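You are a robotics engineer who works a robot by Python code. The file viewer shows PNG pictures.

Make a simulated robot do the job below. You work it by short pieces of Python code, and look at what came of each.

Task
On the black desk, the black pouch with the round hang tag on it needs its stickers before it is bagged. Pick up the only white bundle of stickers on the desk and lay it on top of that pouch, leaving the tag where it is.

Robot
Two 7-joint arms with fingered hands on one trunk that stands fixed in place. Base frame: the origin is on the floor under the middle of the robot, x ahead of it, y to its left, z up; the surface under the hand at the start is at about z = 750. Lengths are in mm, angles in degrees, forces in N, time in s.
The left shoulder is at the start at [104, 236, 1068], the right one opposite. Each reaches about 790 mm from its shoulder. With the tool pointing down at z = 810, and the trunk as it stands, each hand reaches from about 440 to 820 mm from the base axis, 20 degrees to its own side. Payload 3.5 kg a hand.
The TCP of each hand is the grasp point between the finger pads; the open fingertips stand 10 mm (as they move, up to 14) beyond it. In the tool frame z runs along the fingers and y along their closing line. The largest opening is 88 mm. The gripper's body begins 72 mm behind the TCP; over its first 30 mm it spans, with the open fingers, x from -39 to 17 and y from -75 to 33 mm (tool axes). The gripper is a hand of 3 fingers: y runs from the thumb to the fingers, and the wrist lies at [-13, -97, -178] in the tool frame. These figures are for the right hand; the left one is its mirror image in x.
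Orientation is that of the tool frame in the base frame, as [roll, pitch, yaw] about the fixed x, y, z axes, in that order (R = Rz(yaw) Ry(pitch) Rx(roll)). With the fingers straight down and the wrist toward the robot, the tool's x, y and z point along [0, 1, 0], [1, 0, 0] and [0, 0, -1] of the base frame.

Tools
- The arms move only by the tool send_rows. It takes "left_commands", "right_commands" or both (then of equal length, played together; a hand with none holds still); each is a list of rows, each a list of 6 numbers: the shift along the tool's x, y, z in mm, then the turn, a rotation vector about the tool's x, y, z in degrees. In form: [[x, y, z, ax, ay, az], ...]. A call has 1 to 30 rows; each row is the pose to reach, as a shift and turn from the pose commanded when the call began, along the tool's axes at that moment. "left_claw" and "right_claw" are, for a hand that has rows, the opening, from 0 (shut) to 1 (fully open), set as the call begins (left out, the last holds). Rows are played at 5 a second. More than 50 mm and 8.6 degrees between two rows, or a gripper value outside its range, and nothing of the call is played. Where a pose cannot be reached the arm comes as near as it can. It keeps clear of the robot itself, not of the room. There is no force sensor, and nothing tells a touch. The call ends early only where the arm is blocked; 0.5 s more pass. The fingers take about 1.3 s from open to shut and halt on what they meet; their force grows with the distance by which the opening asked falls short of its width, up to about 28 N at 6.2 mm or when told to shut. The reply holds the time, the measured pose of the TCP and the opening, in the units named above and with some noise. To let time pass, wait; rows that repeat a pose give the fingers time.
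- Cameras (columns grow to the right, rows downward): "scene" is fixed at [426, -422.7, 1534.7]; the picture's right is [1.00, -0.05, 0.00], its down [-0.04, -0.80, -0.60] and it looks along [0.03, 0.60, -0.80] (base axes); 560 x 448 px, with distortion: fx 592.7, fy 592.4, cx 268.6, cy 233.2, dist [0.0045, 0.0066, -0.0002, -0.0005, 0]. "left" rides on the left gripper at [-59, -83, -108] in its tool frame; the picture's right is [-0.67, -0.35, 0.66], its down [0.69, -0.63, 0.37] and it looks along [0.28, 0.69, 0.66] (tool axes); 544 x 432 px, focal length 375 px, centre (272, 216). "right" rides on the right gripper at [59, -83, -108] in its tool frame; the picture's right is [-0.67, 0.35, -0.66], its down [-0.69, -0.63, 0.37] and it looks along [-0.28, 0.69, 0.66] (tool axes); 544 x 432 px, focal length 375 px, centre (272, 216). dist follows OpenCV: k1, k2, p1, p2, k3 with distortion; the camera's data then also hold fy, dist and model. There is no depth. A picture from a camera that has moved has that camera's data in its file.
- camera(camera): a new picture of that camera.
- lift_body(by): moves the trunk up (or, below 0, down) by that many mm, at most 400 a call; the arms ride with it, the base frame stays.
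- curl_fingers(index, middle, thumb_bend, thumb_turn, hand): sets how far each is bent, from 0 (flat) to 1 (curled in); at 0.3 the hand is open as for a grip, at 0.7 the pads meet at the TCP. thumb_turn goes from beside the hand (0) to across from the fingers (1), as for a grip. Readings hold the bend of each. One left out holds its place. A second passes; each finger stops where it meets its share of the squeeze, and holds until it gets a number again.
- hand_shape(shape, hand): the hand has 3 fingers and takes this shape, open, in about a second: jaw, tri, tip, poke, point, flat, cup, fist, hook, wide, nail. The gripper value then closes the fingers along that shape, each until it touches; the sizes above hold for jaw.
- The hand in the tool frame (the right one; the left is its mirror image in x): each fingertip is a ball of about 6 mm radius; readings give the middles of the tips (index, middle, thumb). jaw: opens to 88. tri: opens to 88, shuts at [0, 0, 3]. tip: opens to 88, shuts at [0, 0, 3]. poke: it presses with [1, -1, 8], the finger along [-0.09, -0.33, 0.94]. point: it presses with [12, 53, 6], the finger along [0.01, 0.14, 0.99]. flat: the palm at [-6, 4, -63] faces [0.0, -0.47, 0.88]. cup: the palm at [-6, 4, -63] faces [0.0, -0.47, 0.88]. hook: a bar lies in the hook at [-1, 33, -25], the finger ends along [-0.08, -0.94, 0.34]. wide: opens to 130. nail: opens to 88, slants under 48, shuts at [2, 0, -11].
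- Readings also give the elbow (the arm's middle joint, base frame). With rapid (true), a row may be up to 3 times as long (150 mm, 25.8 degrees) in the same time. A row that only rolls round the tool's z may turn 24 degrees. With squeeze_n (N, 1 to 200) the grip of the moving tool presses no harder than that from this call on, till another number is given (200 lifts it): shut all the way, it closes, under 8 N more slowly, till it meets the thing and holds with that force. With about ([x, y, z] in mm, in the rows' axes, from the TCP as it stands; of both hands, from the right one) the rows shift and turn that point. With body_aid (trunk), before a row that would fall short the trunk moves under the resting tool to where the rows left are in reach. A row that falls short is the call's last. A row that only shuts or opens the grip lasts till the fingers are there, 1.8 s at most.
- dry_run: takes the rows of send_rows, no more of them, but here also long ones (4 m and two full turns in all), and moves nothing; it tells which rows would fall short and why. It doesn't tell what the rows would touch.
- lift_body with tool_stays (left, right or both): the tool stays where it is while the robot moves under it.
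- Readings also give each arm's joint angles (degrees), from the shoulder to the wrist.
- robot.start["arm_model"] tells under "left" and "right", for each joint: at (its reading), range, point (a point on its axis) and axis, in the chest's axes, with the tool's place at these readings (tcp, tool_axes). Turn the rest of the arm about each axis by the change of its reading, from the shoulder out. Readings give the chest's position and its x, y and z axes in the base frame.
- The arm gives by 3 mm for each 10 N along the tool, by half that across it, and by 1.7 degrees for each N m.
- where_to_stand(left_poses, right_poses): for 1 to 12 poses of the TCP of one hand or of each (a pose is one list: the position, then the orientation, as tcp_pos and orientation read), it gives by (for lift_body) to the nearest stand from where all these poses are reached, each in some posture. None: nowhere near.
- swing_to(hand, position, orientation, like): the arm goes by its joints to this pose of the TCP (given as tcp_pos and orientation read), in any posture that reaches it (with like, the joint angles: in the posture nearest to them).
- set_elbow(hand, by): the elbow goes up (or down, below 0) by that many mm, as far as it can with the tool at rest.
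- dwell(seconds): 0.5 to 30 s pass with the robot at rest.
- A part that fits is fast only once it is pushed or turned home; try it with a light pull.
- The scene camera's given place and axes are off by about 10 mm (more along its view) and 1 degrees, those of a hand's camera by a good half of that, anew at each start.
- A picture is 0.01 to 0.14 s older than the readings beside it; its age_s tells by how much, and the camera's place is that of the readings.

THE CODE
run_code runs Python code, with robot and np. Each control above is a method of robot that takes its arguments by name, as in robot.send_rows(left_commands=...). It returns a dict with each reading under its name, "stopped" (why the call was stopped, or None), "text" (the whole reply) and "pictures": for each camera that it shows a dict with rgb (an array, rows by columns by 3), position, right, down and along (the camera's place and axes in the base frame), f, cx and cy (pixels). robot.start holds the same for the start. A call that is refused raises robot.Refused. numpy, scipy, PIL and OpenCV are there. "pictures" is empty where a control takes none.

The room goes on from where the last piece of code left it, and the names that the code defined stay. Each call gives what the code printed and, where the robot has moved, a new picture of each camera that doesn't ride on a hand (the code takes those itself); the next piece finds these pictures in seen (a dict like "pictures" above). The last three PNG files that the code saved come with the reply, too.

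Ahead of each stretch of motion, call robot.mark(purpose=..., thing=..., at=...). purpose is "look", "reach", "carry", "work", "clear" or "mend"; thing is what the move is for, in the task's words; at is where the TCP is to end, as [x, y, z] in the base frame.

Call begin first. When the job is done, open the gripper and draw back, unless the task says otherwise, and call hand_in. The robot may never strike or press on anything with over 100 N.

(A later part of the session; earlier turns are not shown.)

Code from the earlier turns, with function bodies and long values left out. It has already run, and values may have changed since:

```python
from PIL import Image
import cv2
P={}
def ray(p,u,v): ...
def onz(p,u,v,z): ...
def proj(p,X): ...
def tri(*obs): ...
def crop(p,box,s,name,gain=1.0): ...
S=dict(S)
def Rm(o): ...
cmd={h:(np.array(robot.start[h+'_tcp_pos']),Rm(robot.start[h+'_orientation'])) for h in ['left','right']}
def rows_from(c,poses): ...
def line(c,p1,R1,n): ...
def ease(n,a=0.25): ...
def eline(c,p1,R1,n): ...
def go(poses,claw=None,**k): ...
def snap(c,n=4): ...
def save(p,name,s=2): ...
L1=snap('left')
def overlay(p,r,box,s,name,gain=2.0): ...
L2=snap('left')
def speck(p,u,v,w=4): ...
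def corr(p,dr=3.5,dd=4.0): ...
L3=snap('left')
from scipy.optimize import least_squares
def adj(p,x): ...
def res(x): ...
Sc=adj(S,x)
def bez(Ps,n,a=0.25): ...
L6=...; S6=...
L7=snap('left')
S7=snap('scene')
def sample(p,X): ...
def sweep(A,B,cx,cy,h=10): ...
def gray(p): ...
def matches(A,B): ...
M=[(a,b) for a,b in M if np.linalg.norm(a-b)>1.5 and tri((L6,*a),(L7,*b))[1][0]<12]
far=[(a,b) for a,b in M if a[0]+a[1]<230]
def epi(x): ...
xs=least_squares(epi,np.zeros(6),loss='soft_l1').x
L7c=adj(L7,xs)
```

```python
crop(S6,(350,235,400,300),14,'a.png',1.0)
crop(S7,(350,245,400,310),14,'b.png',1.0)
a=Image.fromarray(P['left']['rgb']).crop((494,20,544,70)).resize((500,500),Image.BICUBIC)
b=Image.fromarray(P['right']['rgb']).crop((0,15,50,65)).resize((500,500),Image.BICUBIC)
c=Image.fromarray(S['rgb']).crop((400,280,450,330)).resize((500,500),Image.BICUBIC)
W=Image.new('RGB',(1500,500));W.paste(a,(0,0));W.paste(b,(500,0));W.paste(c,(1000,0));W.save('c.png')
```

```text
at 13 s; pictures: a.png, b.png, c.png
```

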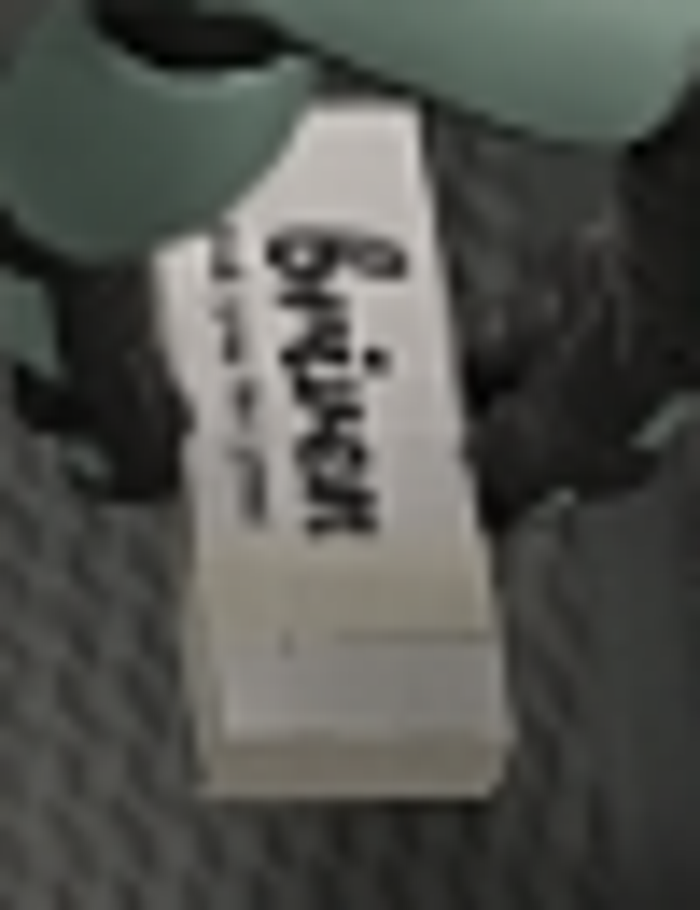

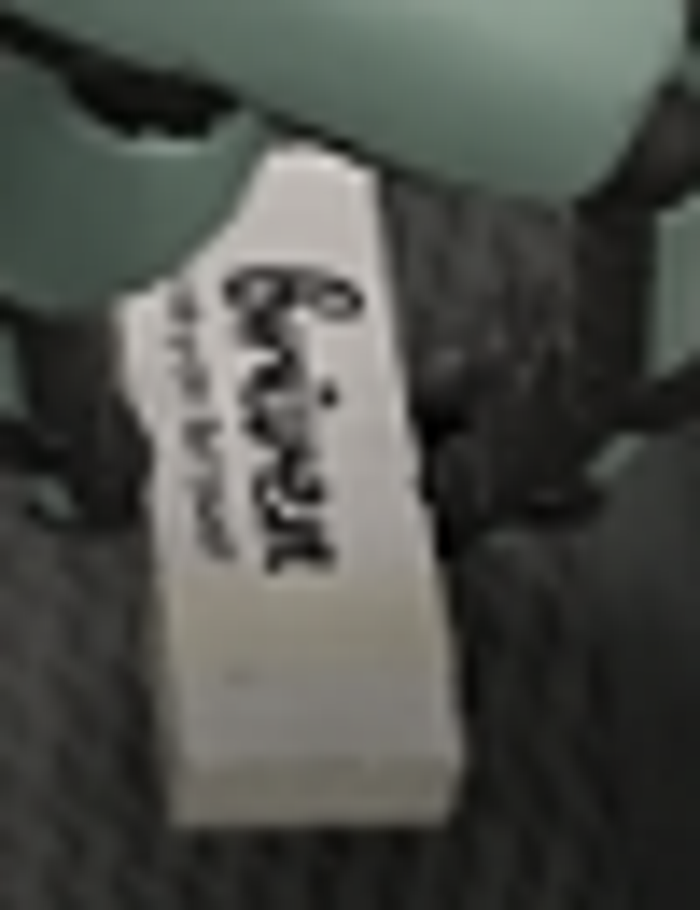

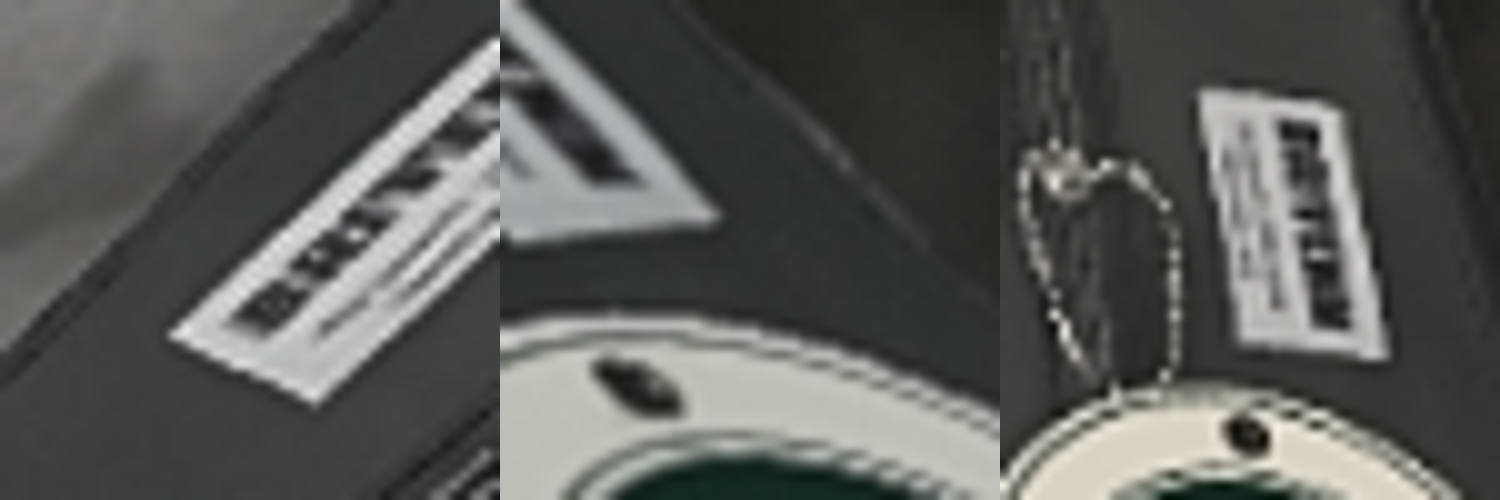

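```python
views={'S':S,'R0':P['right'],'L0':P['left'],'L1':L1,'L2':L2,'L3':L3,'L6':L6,'L7':L7}
obs={
'sp1':{'L1':speck(L1,514,270),'L2':speck(L2,421,216),'L3':speck(L3,394,189)},
'sp2':{'L1':speck(L1,539,339),'L2':speck(L2,443,289),'L3':speck(L3,415,272)},
'A':{'L1':(458.5,267),'L2':(361.5,215.5),'L3':(325.8,189.5),'S':(133.3,343.4)},
'B':{'L1':(499.6,313),'L2':(398,261),'L3':(363.5,239.5),'S':(135.1,326.3)},
'hole':{'S':(424.2,323),'R0':(13.3,53.3),'L6':(365.5,147),'L7':(337.5,117.5)},
'l1':{'S':(433.3,289.7),'L0':(510.2,53),'L6':(288.8,194.8),'L7':(258,175.5)},
'l2':{'S':(419.4,288.4),'L0':(525.2,60.3),'L6':(296,213),'L7':(264.5,193.3)},
'l3':{'S':(438.5,315.5),'R0':(21.8,36),'L6':(335,148.5),'L7':(306.3,122.3)},
'l4':{'S':(423.4,314),'L6':(345.5,165),'L7':(316.3,138.7)},
'hA6':{'L6':(323.9,189.7),'S':(386.3,287.2)},'hB6':{'L6':(360.1,238.1),'S':(365.4,287.2)},'hb6':{'L6':(376,249.3),'S':(363.8,291.6)},
'hA7':{'L7':(323.9,189.7),'S':(382.8,298.6)},'hb7':{'L7':(376,249.3),'S':(361.8,303.7)},
}
Mm=[(a,b) for a,b in M if a[0]>320 and a[1]>60 and 15<np.linalg.norm(a-b)<80 and tri((L6,*a),(L7,*b))[1][0]<0.8 and 770<tri((L6,*a),(L7,*b))[0][2]<805]
rng=np.random.default_rng(0);Mm=[Mm[i] for i in rng.permutation(len(Mm))[:60]]
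for i,(a,b) in enumerate(Mm): obs[f'm{i}']={'L6':a,'L7':b}
names=list(obs);vn=list(views)
X0=np.array([tri(*[(views[v],*uv) for v,uv in obs[n].items()])[0] for n in names])
def cams(x):
    out={}
    for i,v in enumerate(vn):
        p=views[v];m=x[{'S':0,'R':6,'L':12}[v[0]]:][:6];B=np.array([p['right'],p['down'],p['along']]).T
        n=x[18+6*i:24+6*i]
        out[v]=adj(p,np.r_[B@m[:3],B@m[3:]]+n)
    return out
nv=18+6*len(vn)
sig=np.r_[[7,7,10,.7,.7,.7],[4,4,4,.45,.45,.45]*2,[.4,.4,.4,.08,.08,.08]*len(vn)]
def f(x):
    C=cams(x);X=x[nv:].reshape(-1,3);e=[]
    for n,Xi in zip(names,X):
        for v,uv in obs[n].items(): e+=list((proj(C[v],Xi)-np.array(uv))/0.5)
    return np.r_[e,x[:nv]/sig]
sol=least_squares(f,np.r_[np.zeros(nv),X0.ravel()],loss='soft_l1',max_nfev=30)
print(sol.cost,sol.x[:18]);X=sol.x[nv:].reshape(-1,3)
for n,Xi in list(zip(names,X))[:14]: print(n,Xi)
C=cams(sol.x)
for cx in [570,590,610]:
    print(cx,[(cy,sweep(C['L6'],C['L7'],cx,cy,8)) for cy in [-25,0,20,40,60,80]])
```

```text
33.25947116316349 [ 2.1 -1.3 -7.3  0.6 -0.   0.   0.9 -0.6  0.6  0.   0.3  0.1  2.4  1.8
  1.9  0.3 -0.4  0.2]
sp1 [229.7  -6.2 745.5]
sp2 [244.7  23.1 744.4]
A [247.  -19.7 758.2]
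B [248.6   8.7 757.4]
hole [672.1 -25.4 787.3]
l1 [699.9  33.1 782.1]
l2 [678.7  35.2 785.1]
l3 [697.1 -11.9 782.4]
l4 [675.2  -9.4 786. ]
hA6 [612.5   0.2 849.2]
hB6 [584.    1.7 848.3]
hb6 [583.9   2.  836.4]
hA7 [612.7   1.  817. ]
hb7 [586.    3.2 801.4]
570 [(-25, [0.99, 785.0]), (0, [0.99, 782.0]), (20, [0.96, 780.5]), (40, [0.98, 782.5]), (60, [0.98, 784.5]), (80, [0.99, 785.0])]
590 [(-25, [0.99, 788.0]), (0, [0.94, 783.5]), (20, [0.95, 783.0]), (40, [0.9, 783.5]), (60, [0.17, 782.5]), (80, [0.82, 784.5])]
610 [(-25, [0.99, 786.0]), (0, [0.19, 784.5]), (20, [0.27, 781.0]), (40, [0.19, 790.0]), (60, [0.12, 779.0]), (80, [0.12, 799.0])]
at 13 s; pictures: none, as the robot has not moved
```

```python
robot.mark(purpose='carry',thing='white bundle of stickers',at=[592,39,799])
r8=go(eline(cmd['left'],[592,40,797.5],Rm([180,0,88]),4))
L8=snap('left');S8=snap('scene');crop(L8,(0,0,544,432),2,'a.png',1.5);crop(L8,(200,170,400,380),5,'b.png',2.0);crop(S8,(335,245,415,325),10,'c.png',1.6)
for cx in [570,590,610]:
    print(cx,[(cy,sweep(L6,L8,cx,cy,8)) for cy in [-25,0,20,40,60,80]])
```

```text
stopped None
t 14.5
left_tcp_pos [591.1, 39.5, 800.0]
left_orientation [179.7, -0.1, 87.9]
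left_width 22.5
left_fingertips [[-4.6, 15.5, 3.7], [10.3, 15.9, 3.1], [0.2, -19.8, 3.2]]
left_elbow [358.1, 304.9, 915.8]
left_joint angles [67.3, 29.0, -47.8, 96.1, 60.4, -106.8, 94.7]
chest position [47.4, -1.4, 1067.1]
570 [(-25, [0.96, 791.5]), (0, [0.92, 788.0]), (20, [0.87, 786.5]), (40, [0.63, 787.0]), (60, [0.94, 789.5]), (80, [0.86, 790.0])]
590 [(-25, [0.97, 793.5]), (0, [0.22, 791.5]), (20, [0.31, 779.0]), (40, [0.13, 801.0]), (60, [0.2, 796.0]), (80, [0.07, 789.0])]
610 [(-25, [0.97, 791.0]), (0, [0.07, 790.5]), (20, [0.21, 800.0]), (40, [0.28, 778.0]), (60, [-0.04, 785.0]), (80, [0.19, 784.0])]
at 15 s; pictures: scene, a.png, b.png, c.png
```

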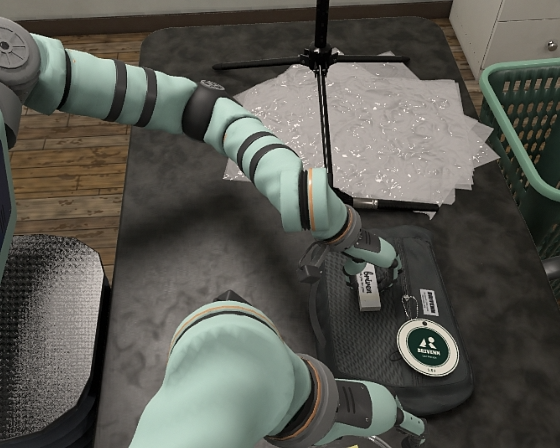

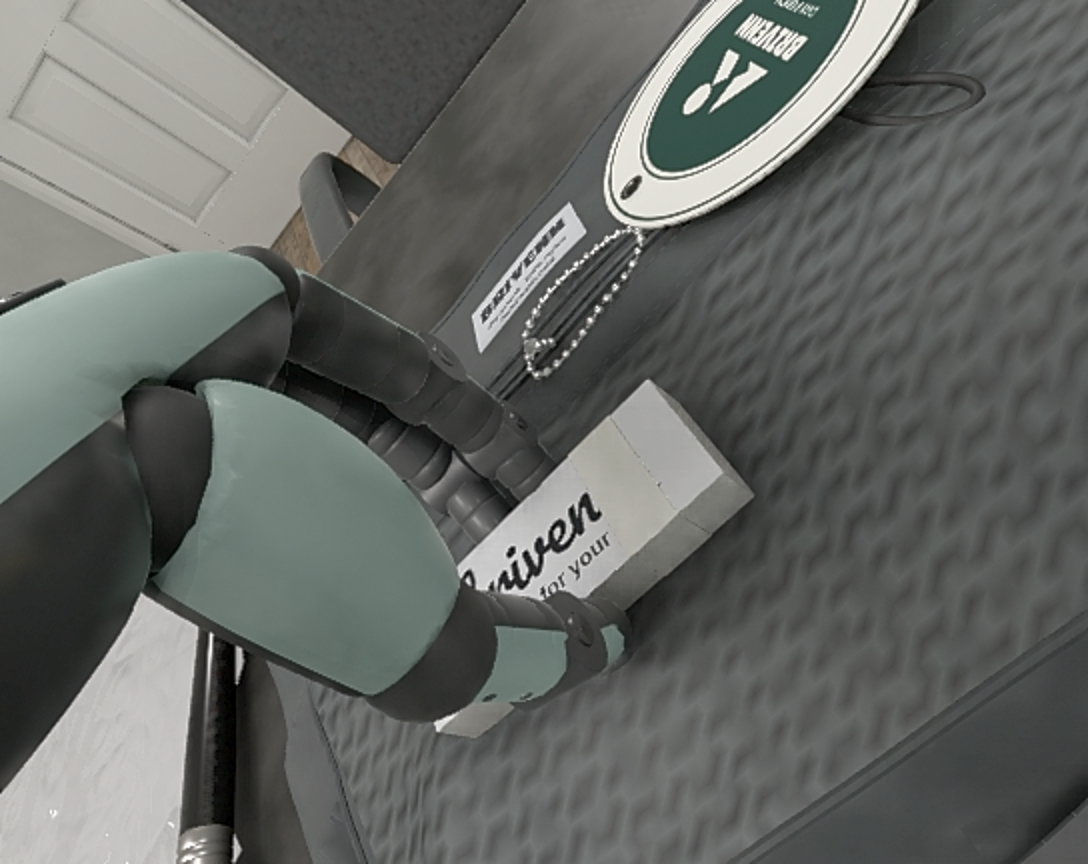

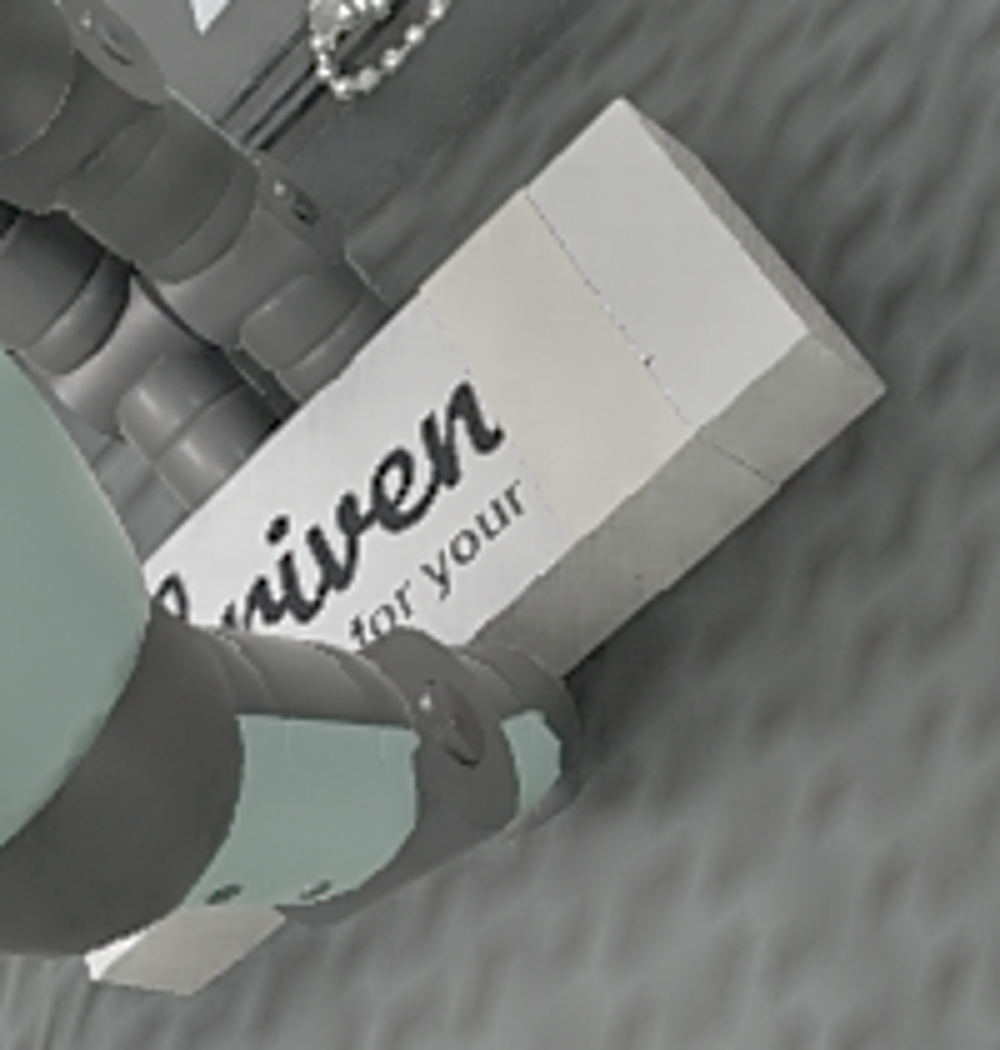

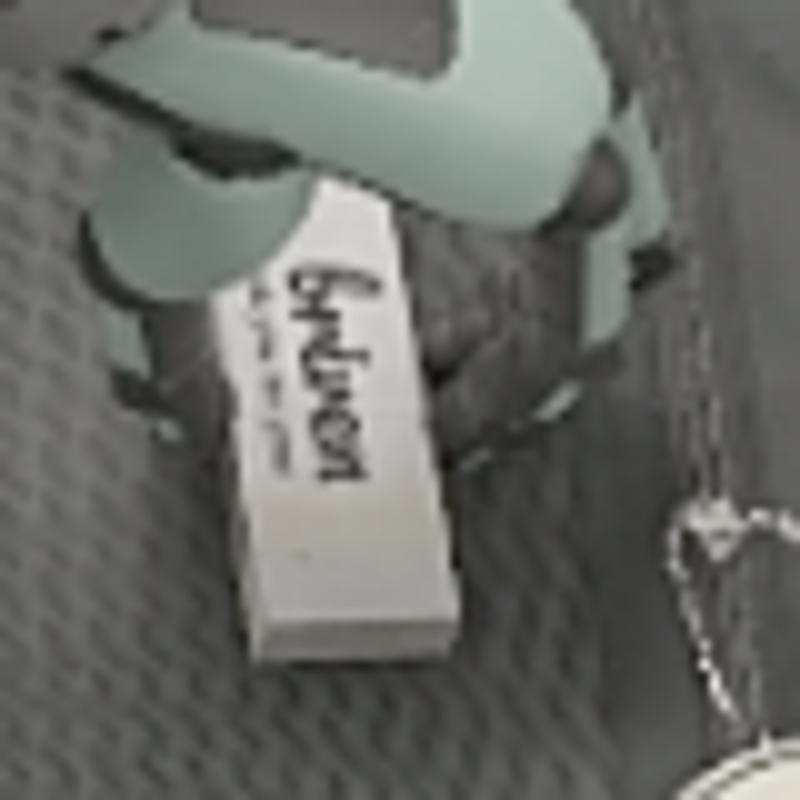

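```python
robot.mark(purpose='clear',thing='white bundle of stickers',at=[592,39,801])
r9=go([(np.array([592,40,798.5]),Rm([180,0,88]))],claw=0.52)
L9=snap('left');S9=snap('scene');crop(L9,(200,150,400,390),4,'b.png',2.0);crop(S9,(335,245,415,325),10,'c.png',1.6)
```

```text
stopped None
t 15.2
left_tcp_pos [591.1, 39.6, 800.1]
left_orientation [179.7, -0.1, 87.9]
left_width 25.3
left_fingertips [[-5.2, 17.9, 2.7], [9.9, 18.4, 3.2], [-0.7, -22.5, 2.7]]
left_elbow [358.1, 304.9, 915.8]
left_joint angles [67.3, 29.0, -47.8, 96.1, 60.4, -106.8, 94.7]
chest position [47.3, -1.5, 1067.1]
at 16 s; pictures: scene, b.png, c.png
```

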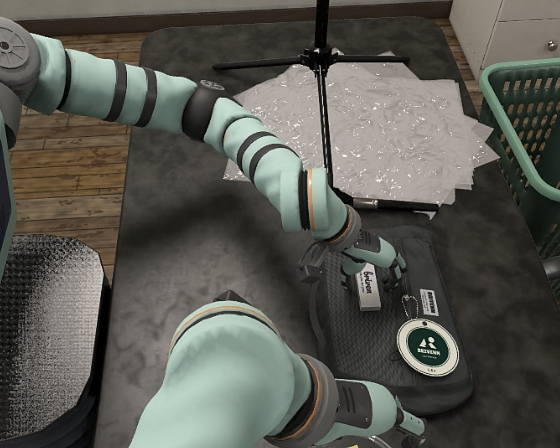

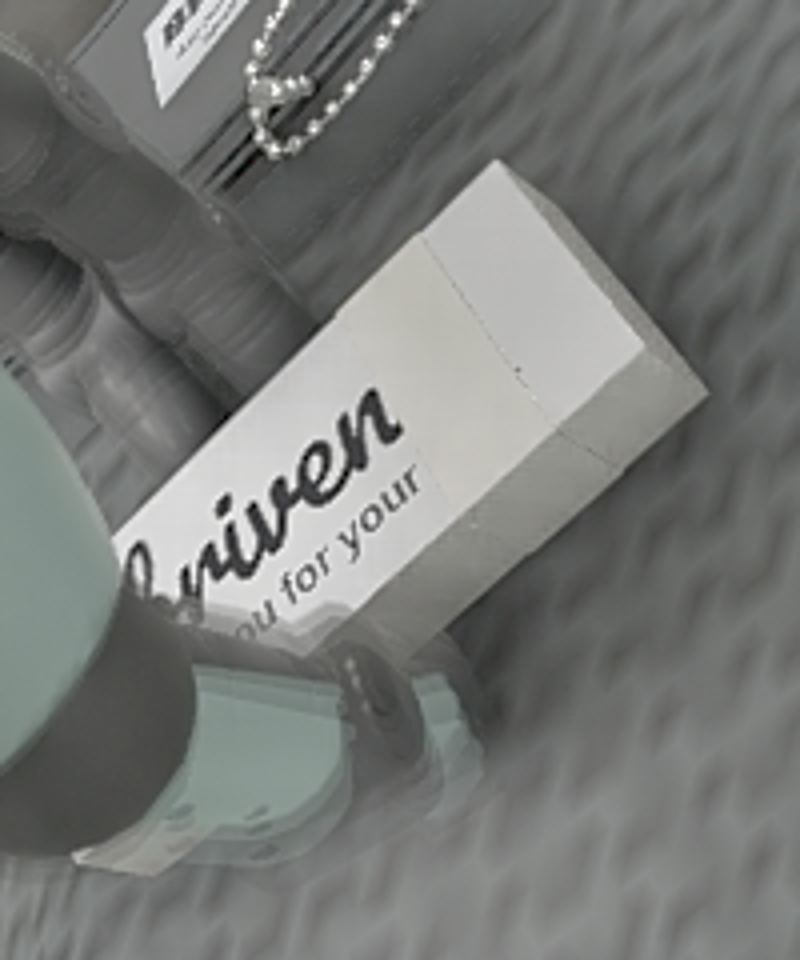

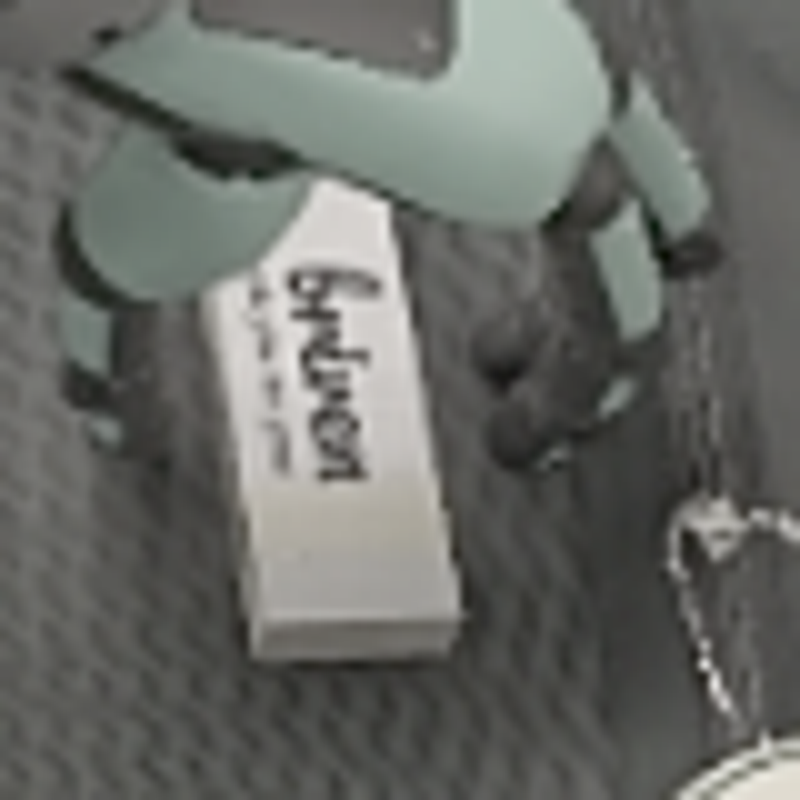

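```python
pts,e=bez([cmd['left'][0],[592,40,890],[560,80,940],[500,160,970]],10,0.2)
robot.mark(purpose='clear',thing='white bundle of stickers',at=[500,160,970])
r10=go([(p,Rm([180,0,88])) for p in pts],claw=1.0)
S10=snap('scene');L10=snap('left');crop(S10,(290,210,490,430),5,'b.png',1.5);save(L10,'a.png')
dif=np.abs(S10['rgb'].astype(int)-S['rgb'].astype(int)).max(2);Image.fromarray(np.clip(dif*4,0,255).astype(np.uint8)).resize((1120,896)).save('c.png')
```

```text
stopped None
t 18.0
left_tcp_pos [498.5, 159.2, 973.2]
left_orientation [179.7, 0.0, 87.9]
left_width 82.8
left_fingertips [[-5.0, 49.5, 1.3], [8.2, 49.0, 2.9], [0.5, -49.9, 1.4]]
left_elbow [334.3, 426.1, 1027.6]
left_joint angles [74.4, 58.6, -32.6, 127.6, 107.1, -131.7, 114.9]
chest position [47.0, 0.0, 1066.2]
at 18 s; pictures: scene, b.png, a.png, c.png
```

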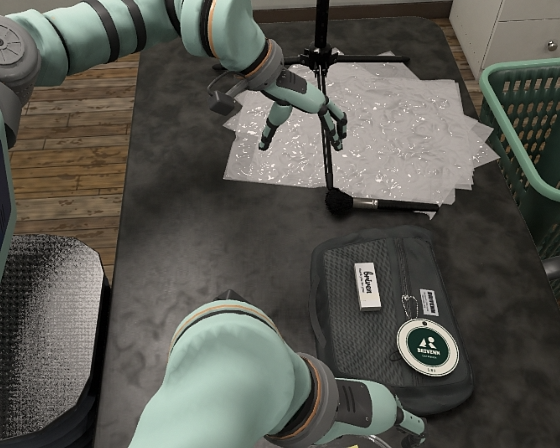

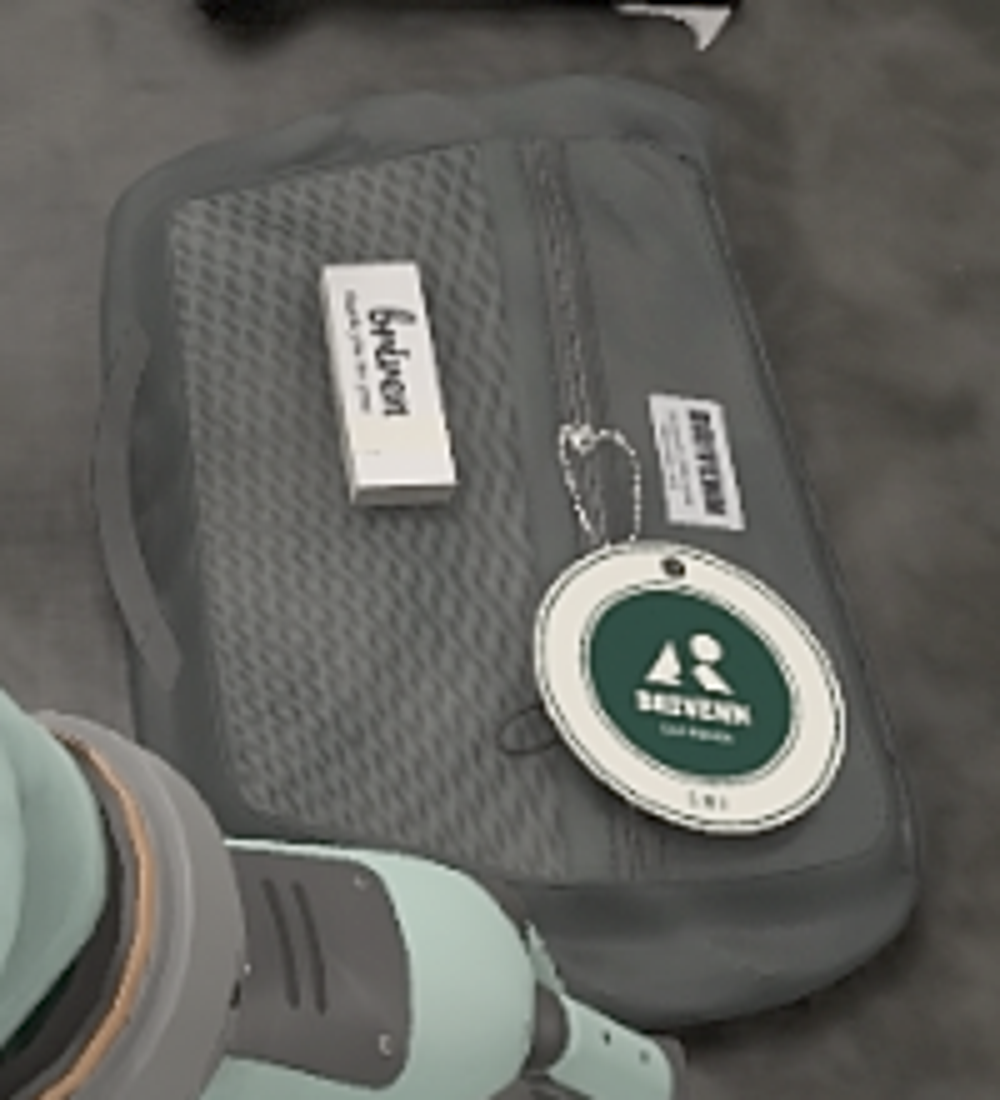

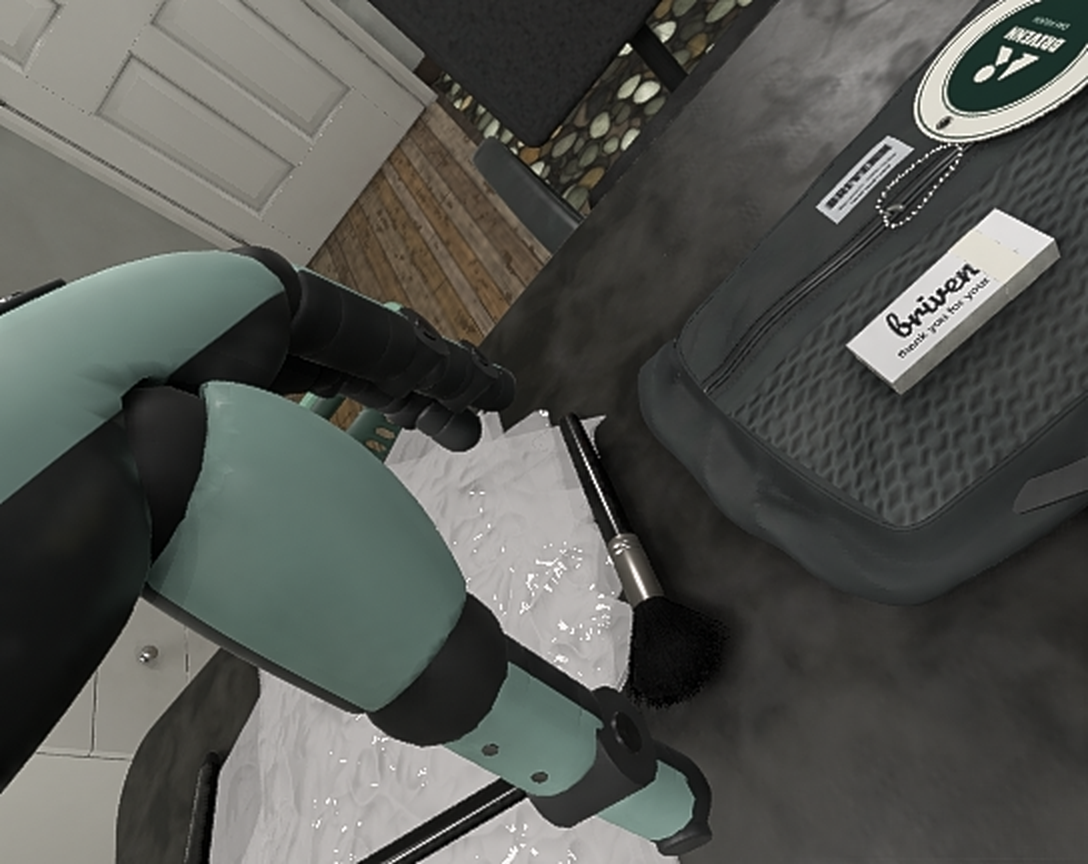

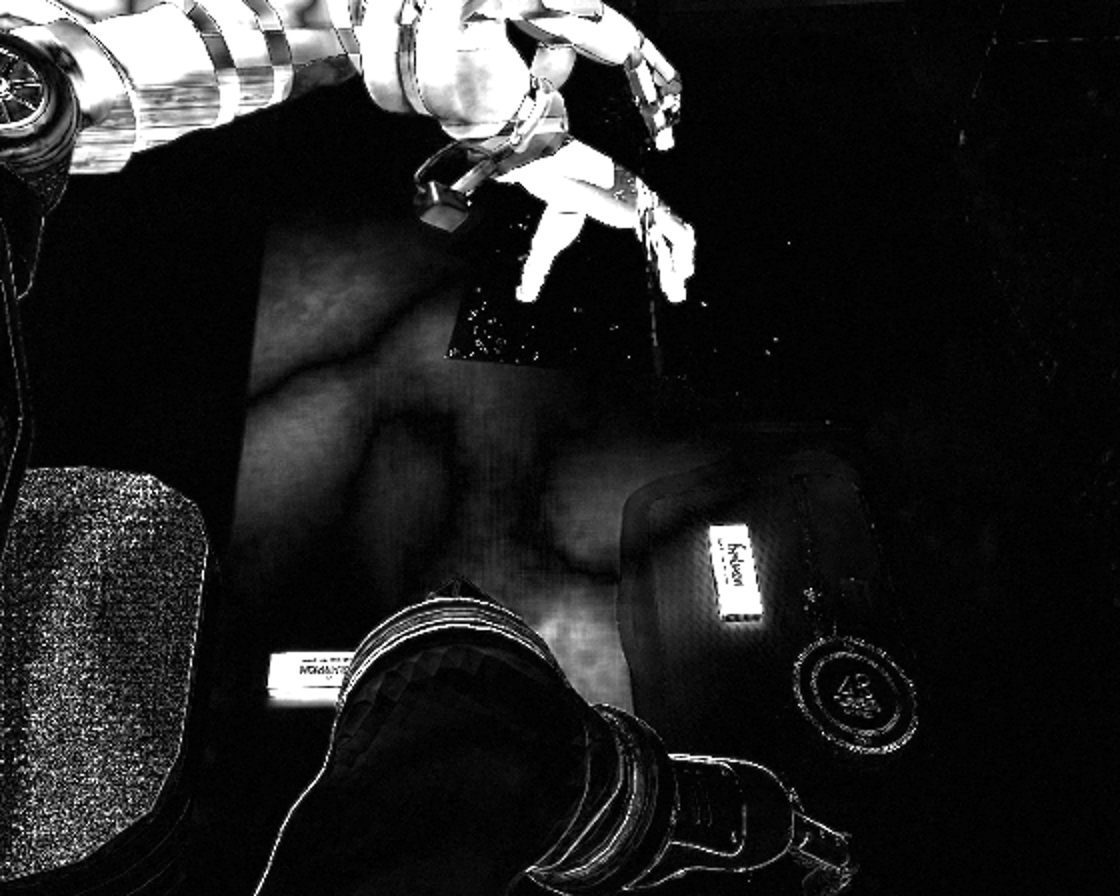

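Request:
hand_in()

```text
Handed in.
```

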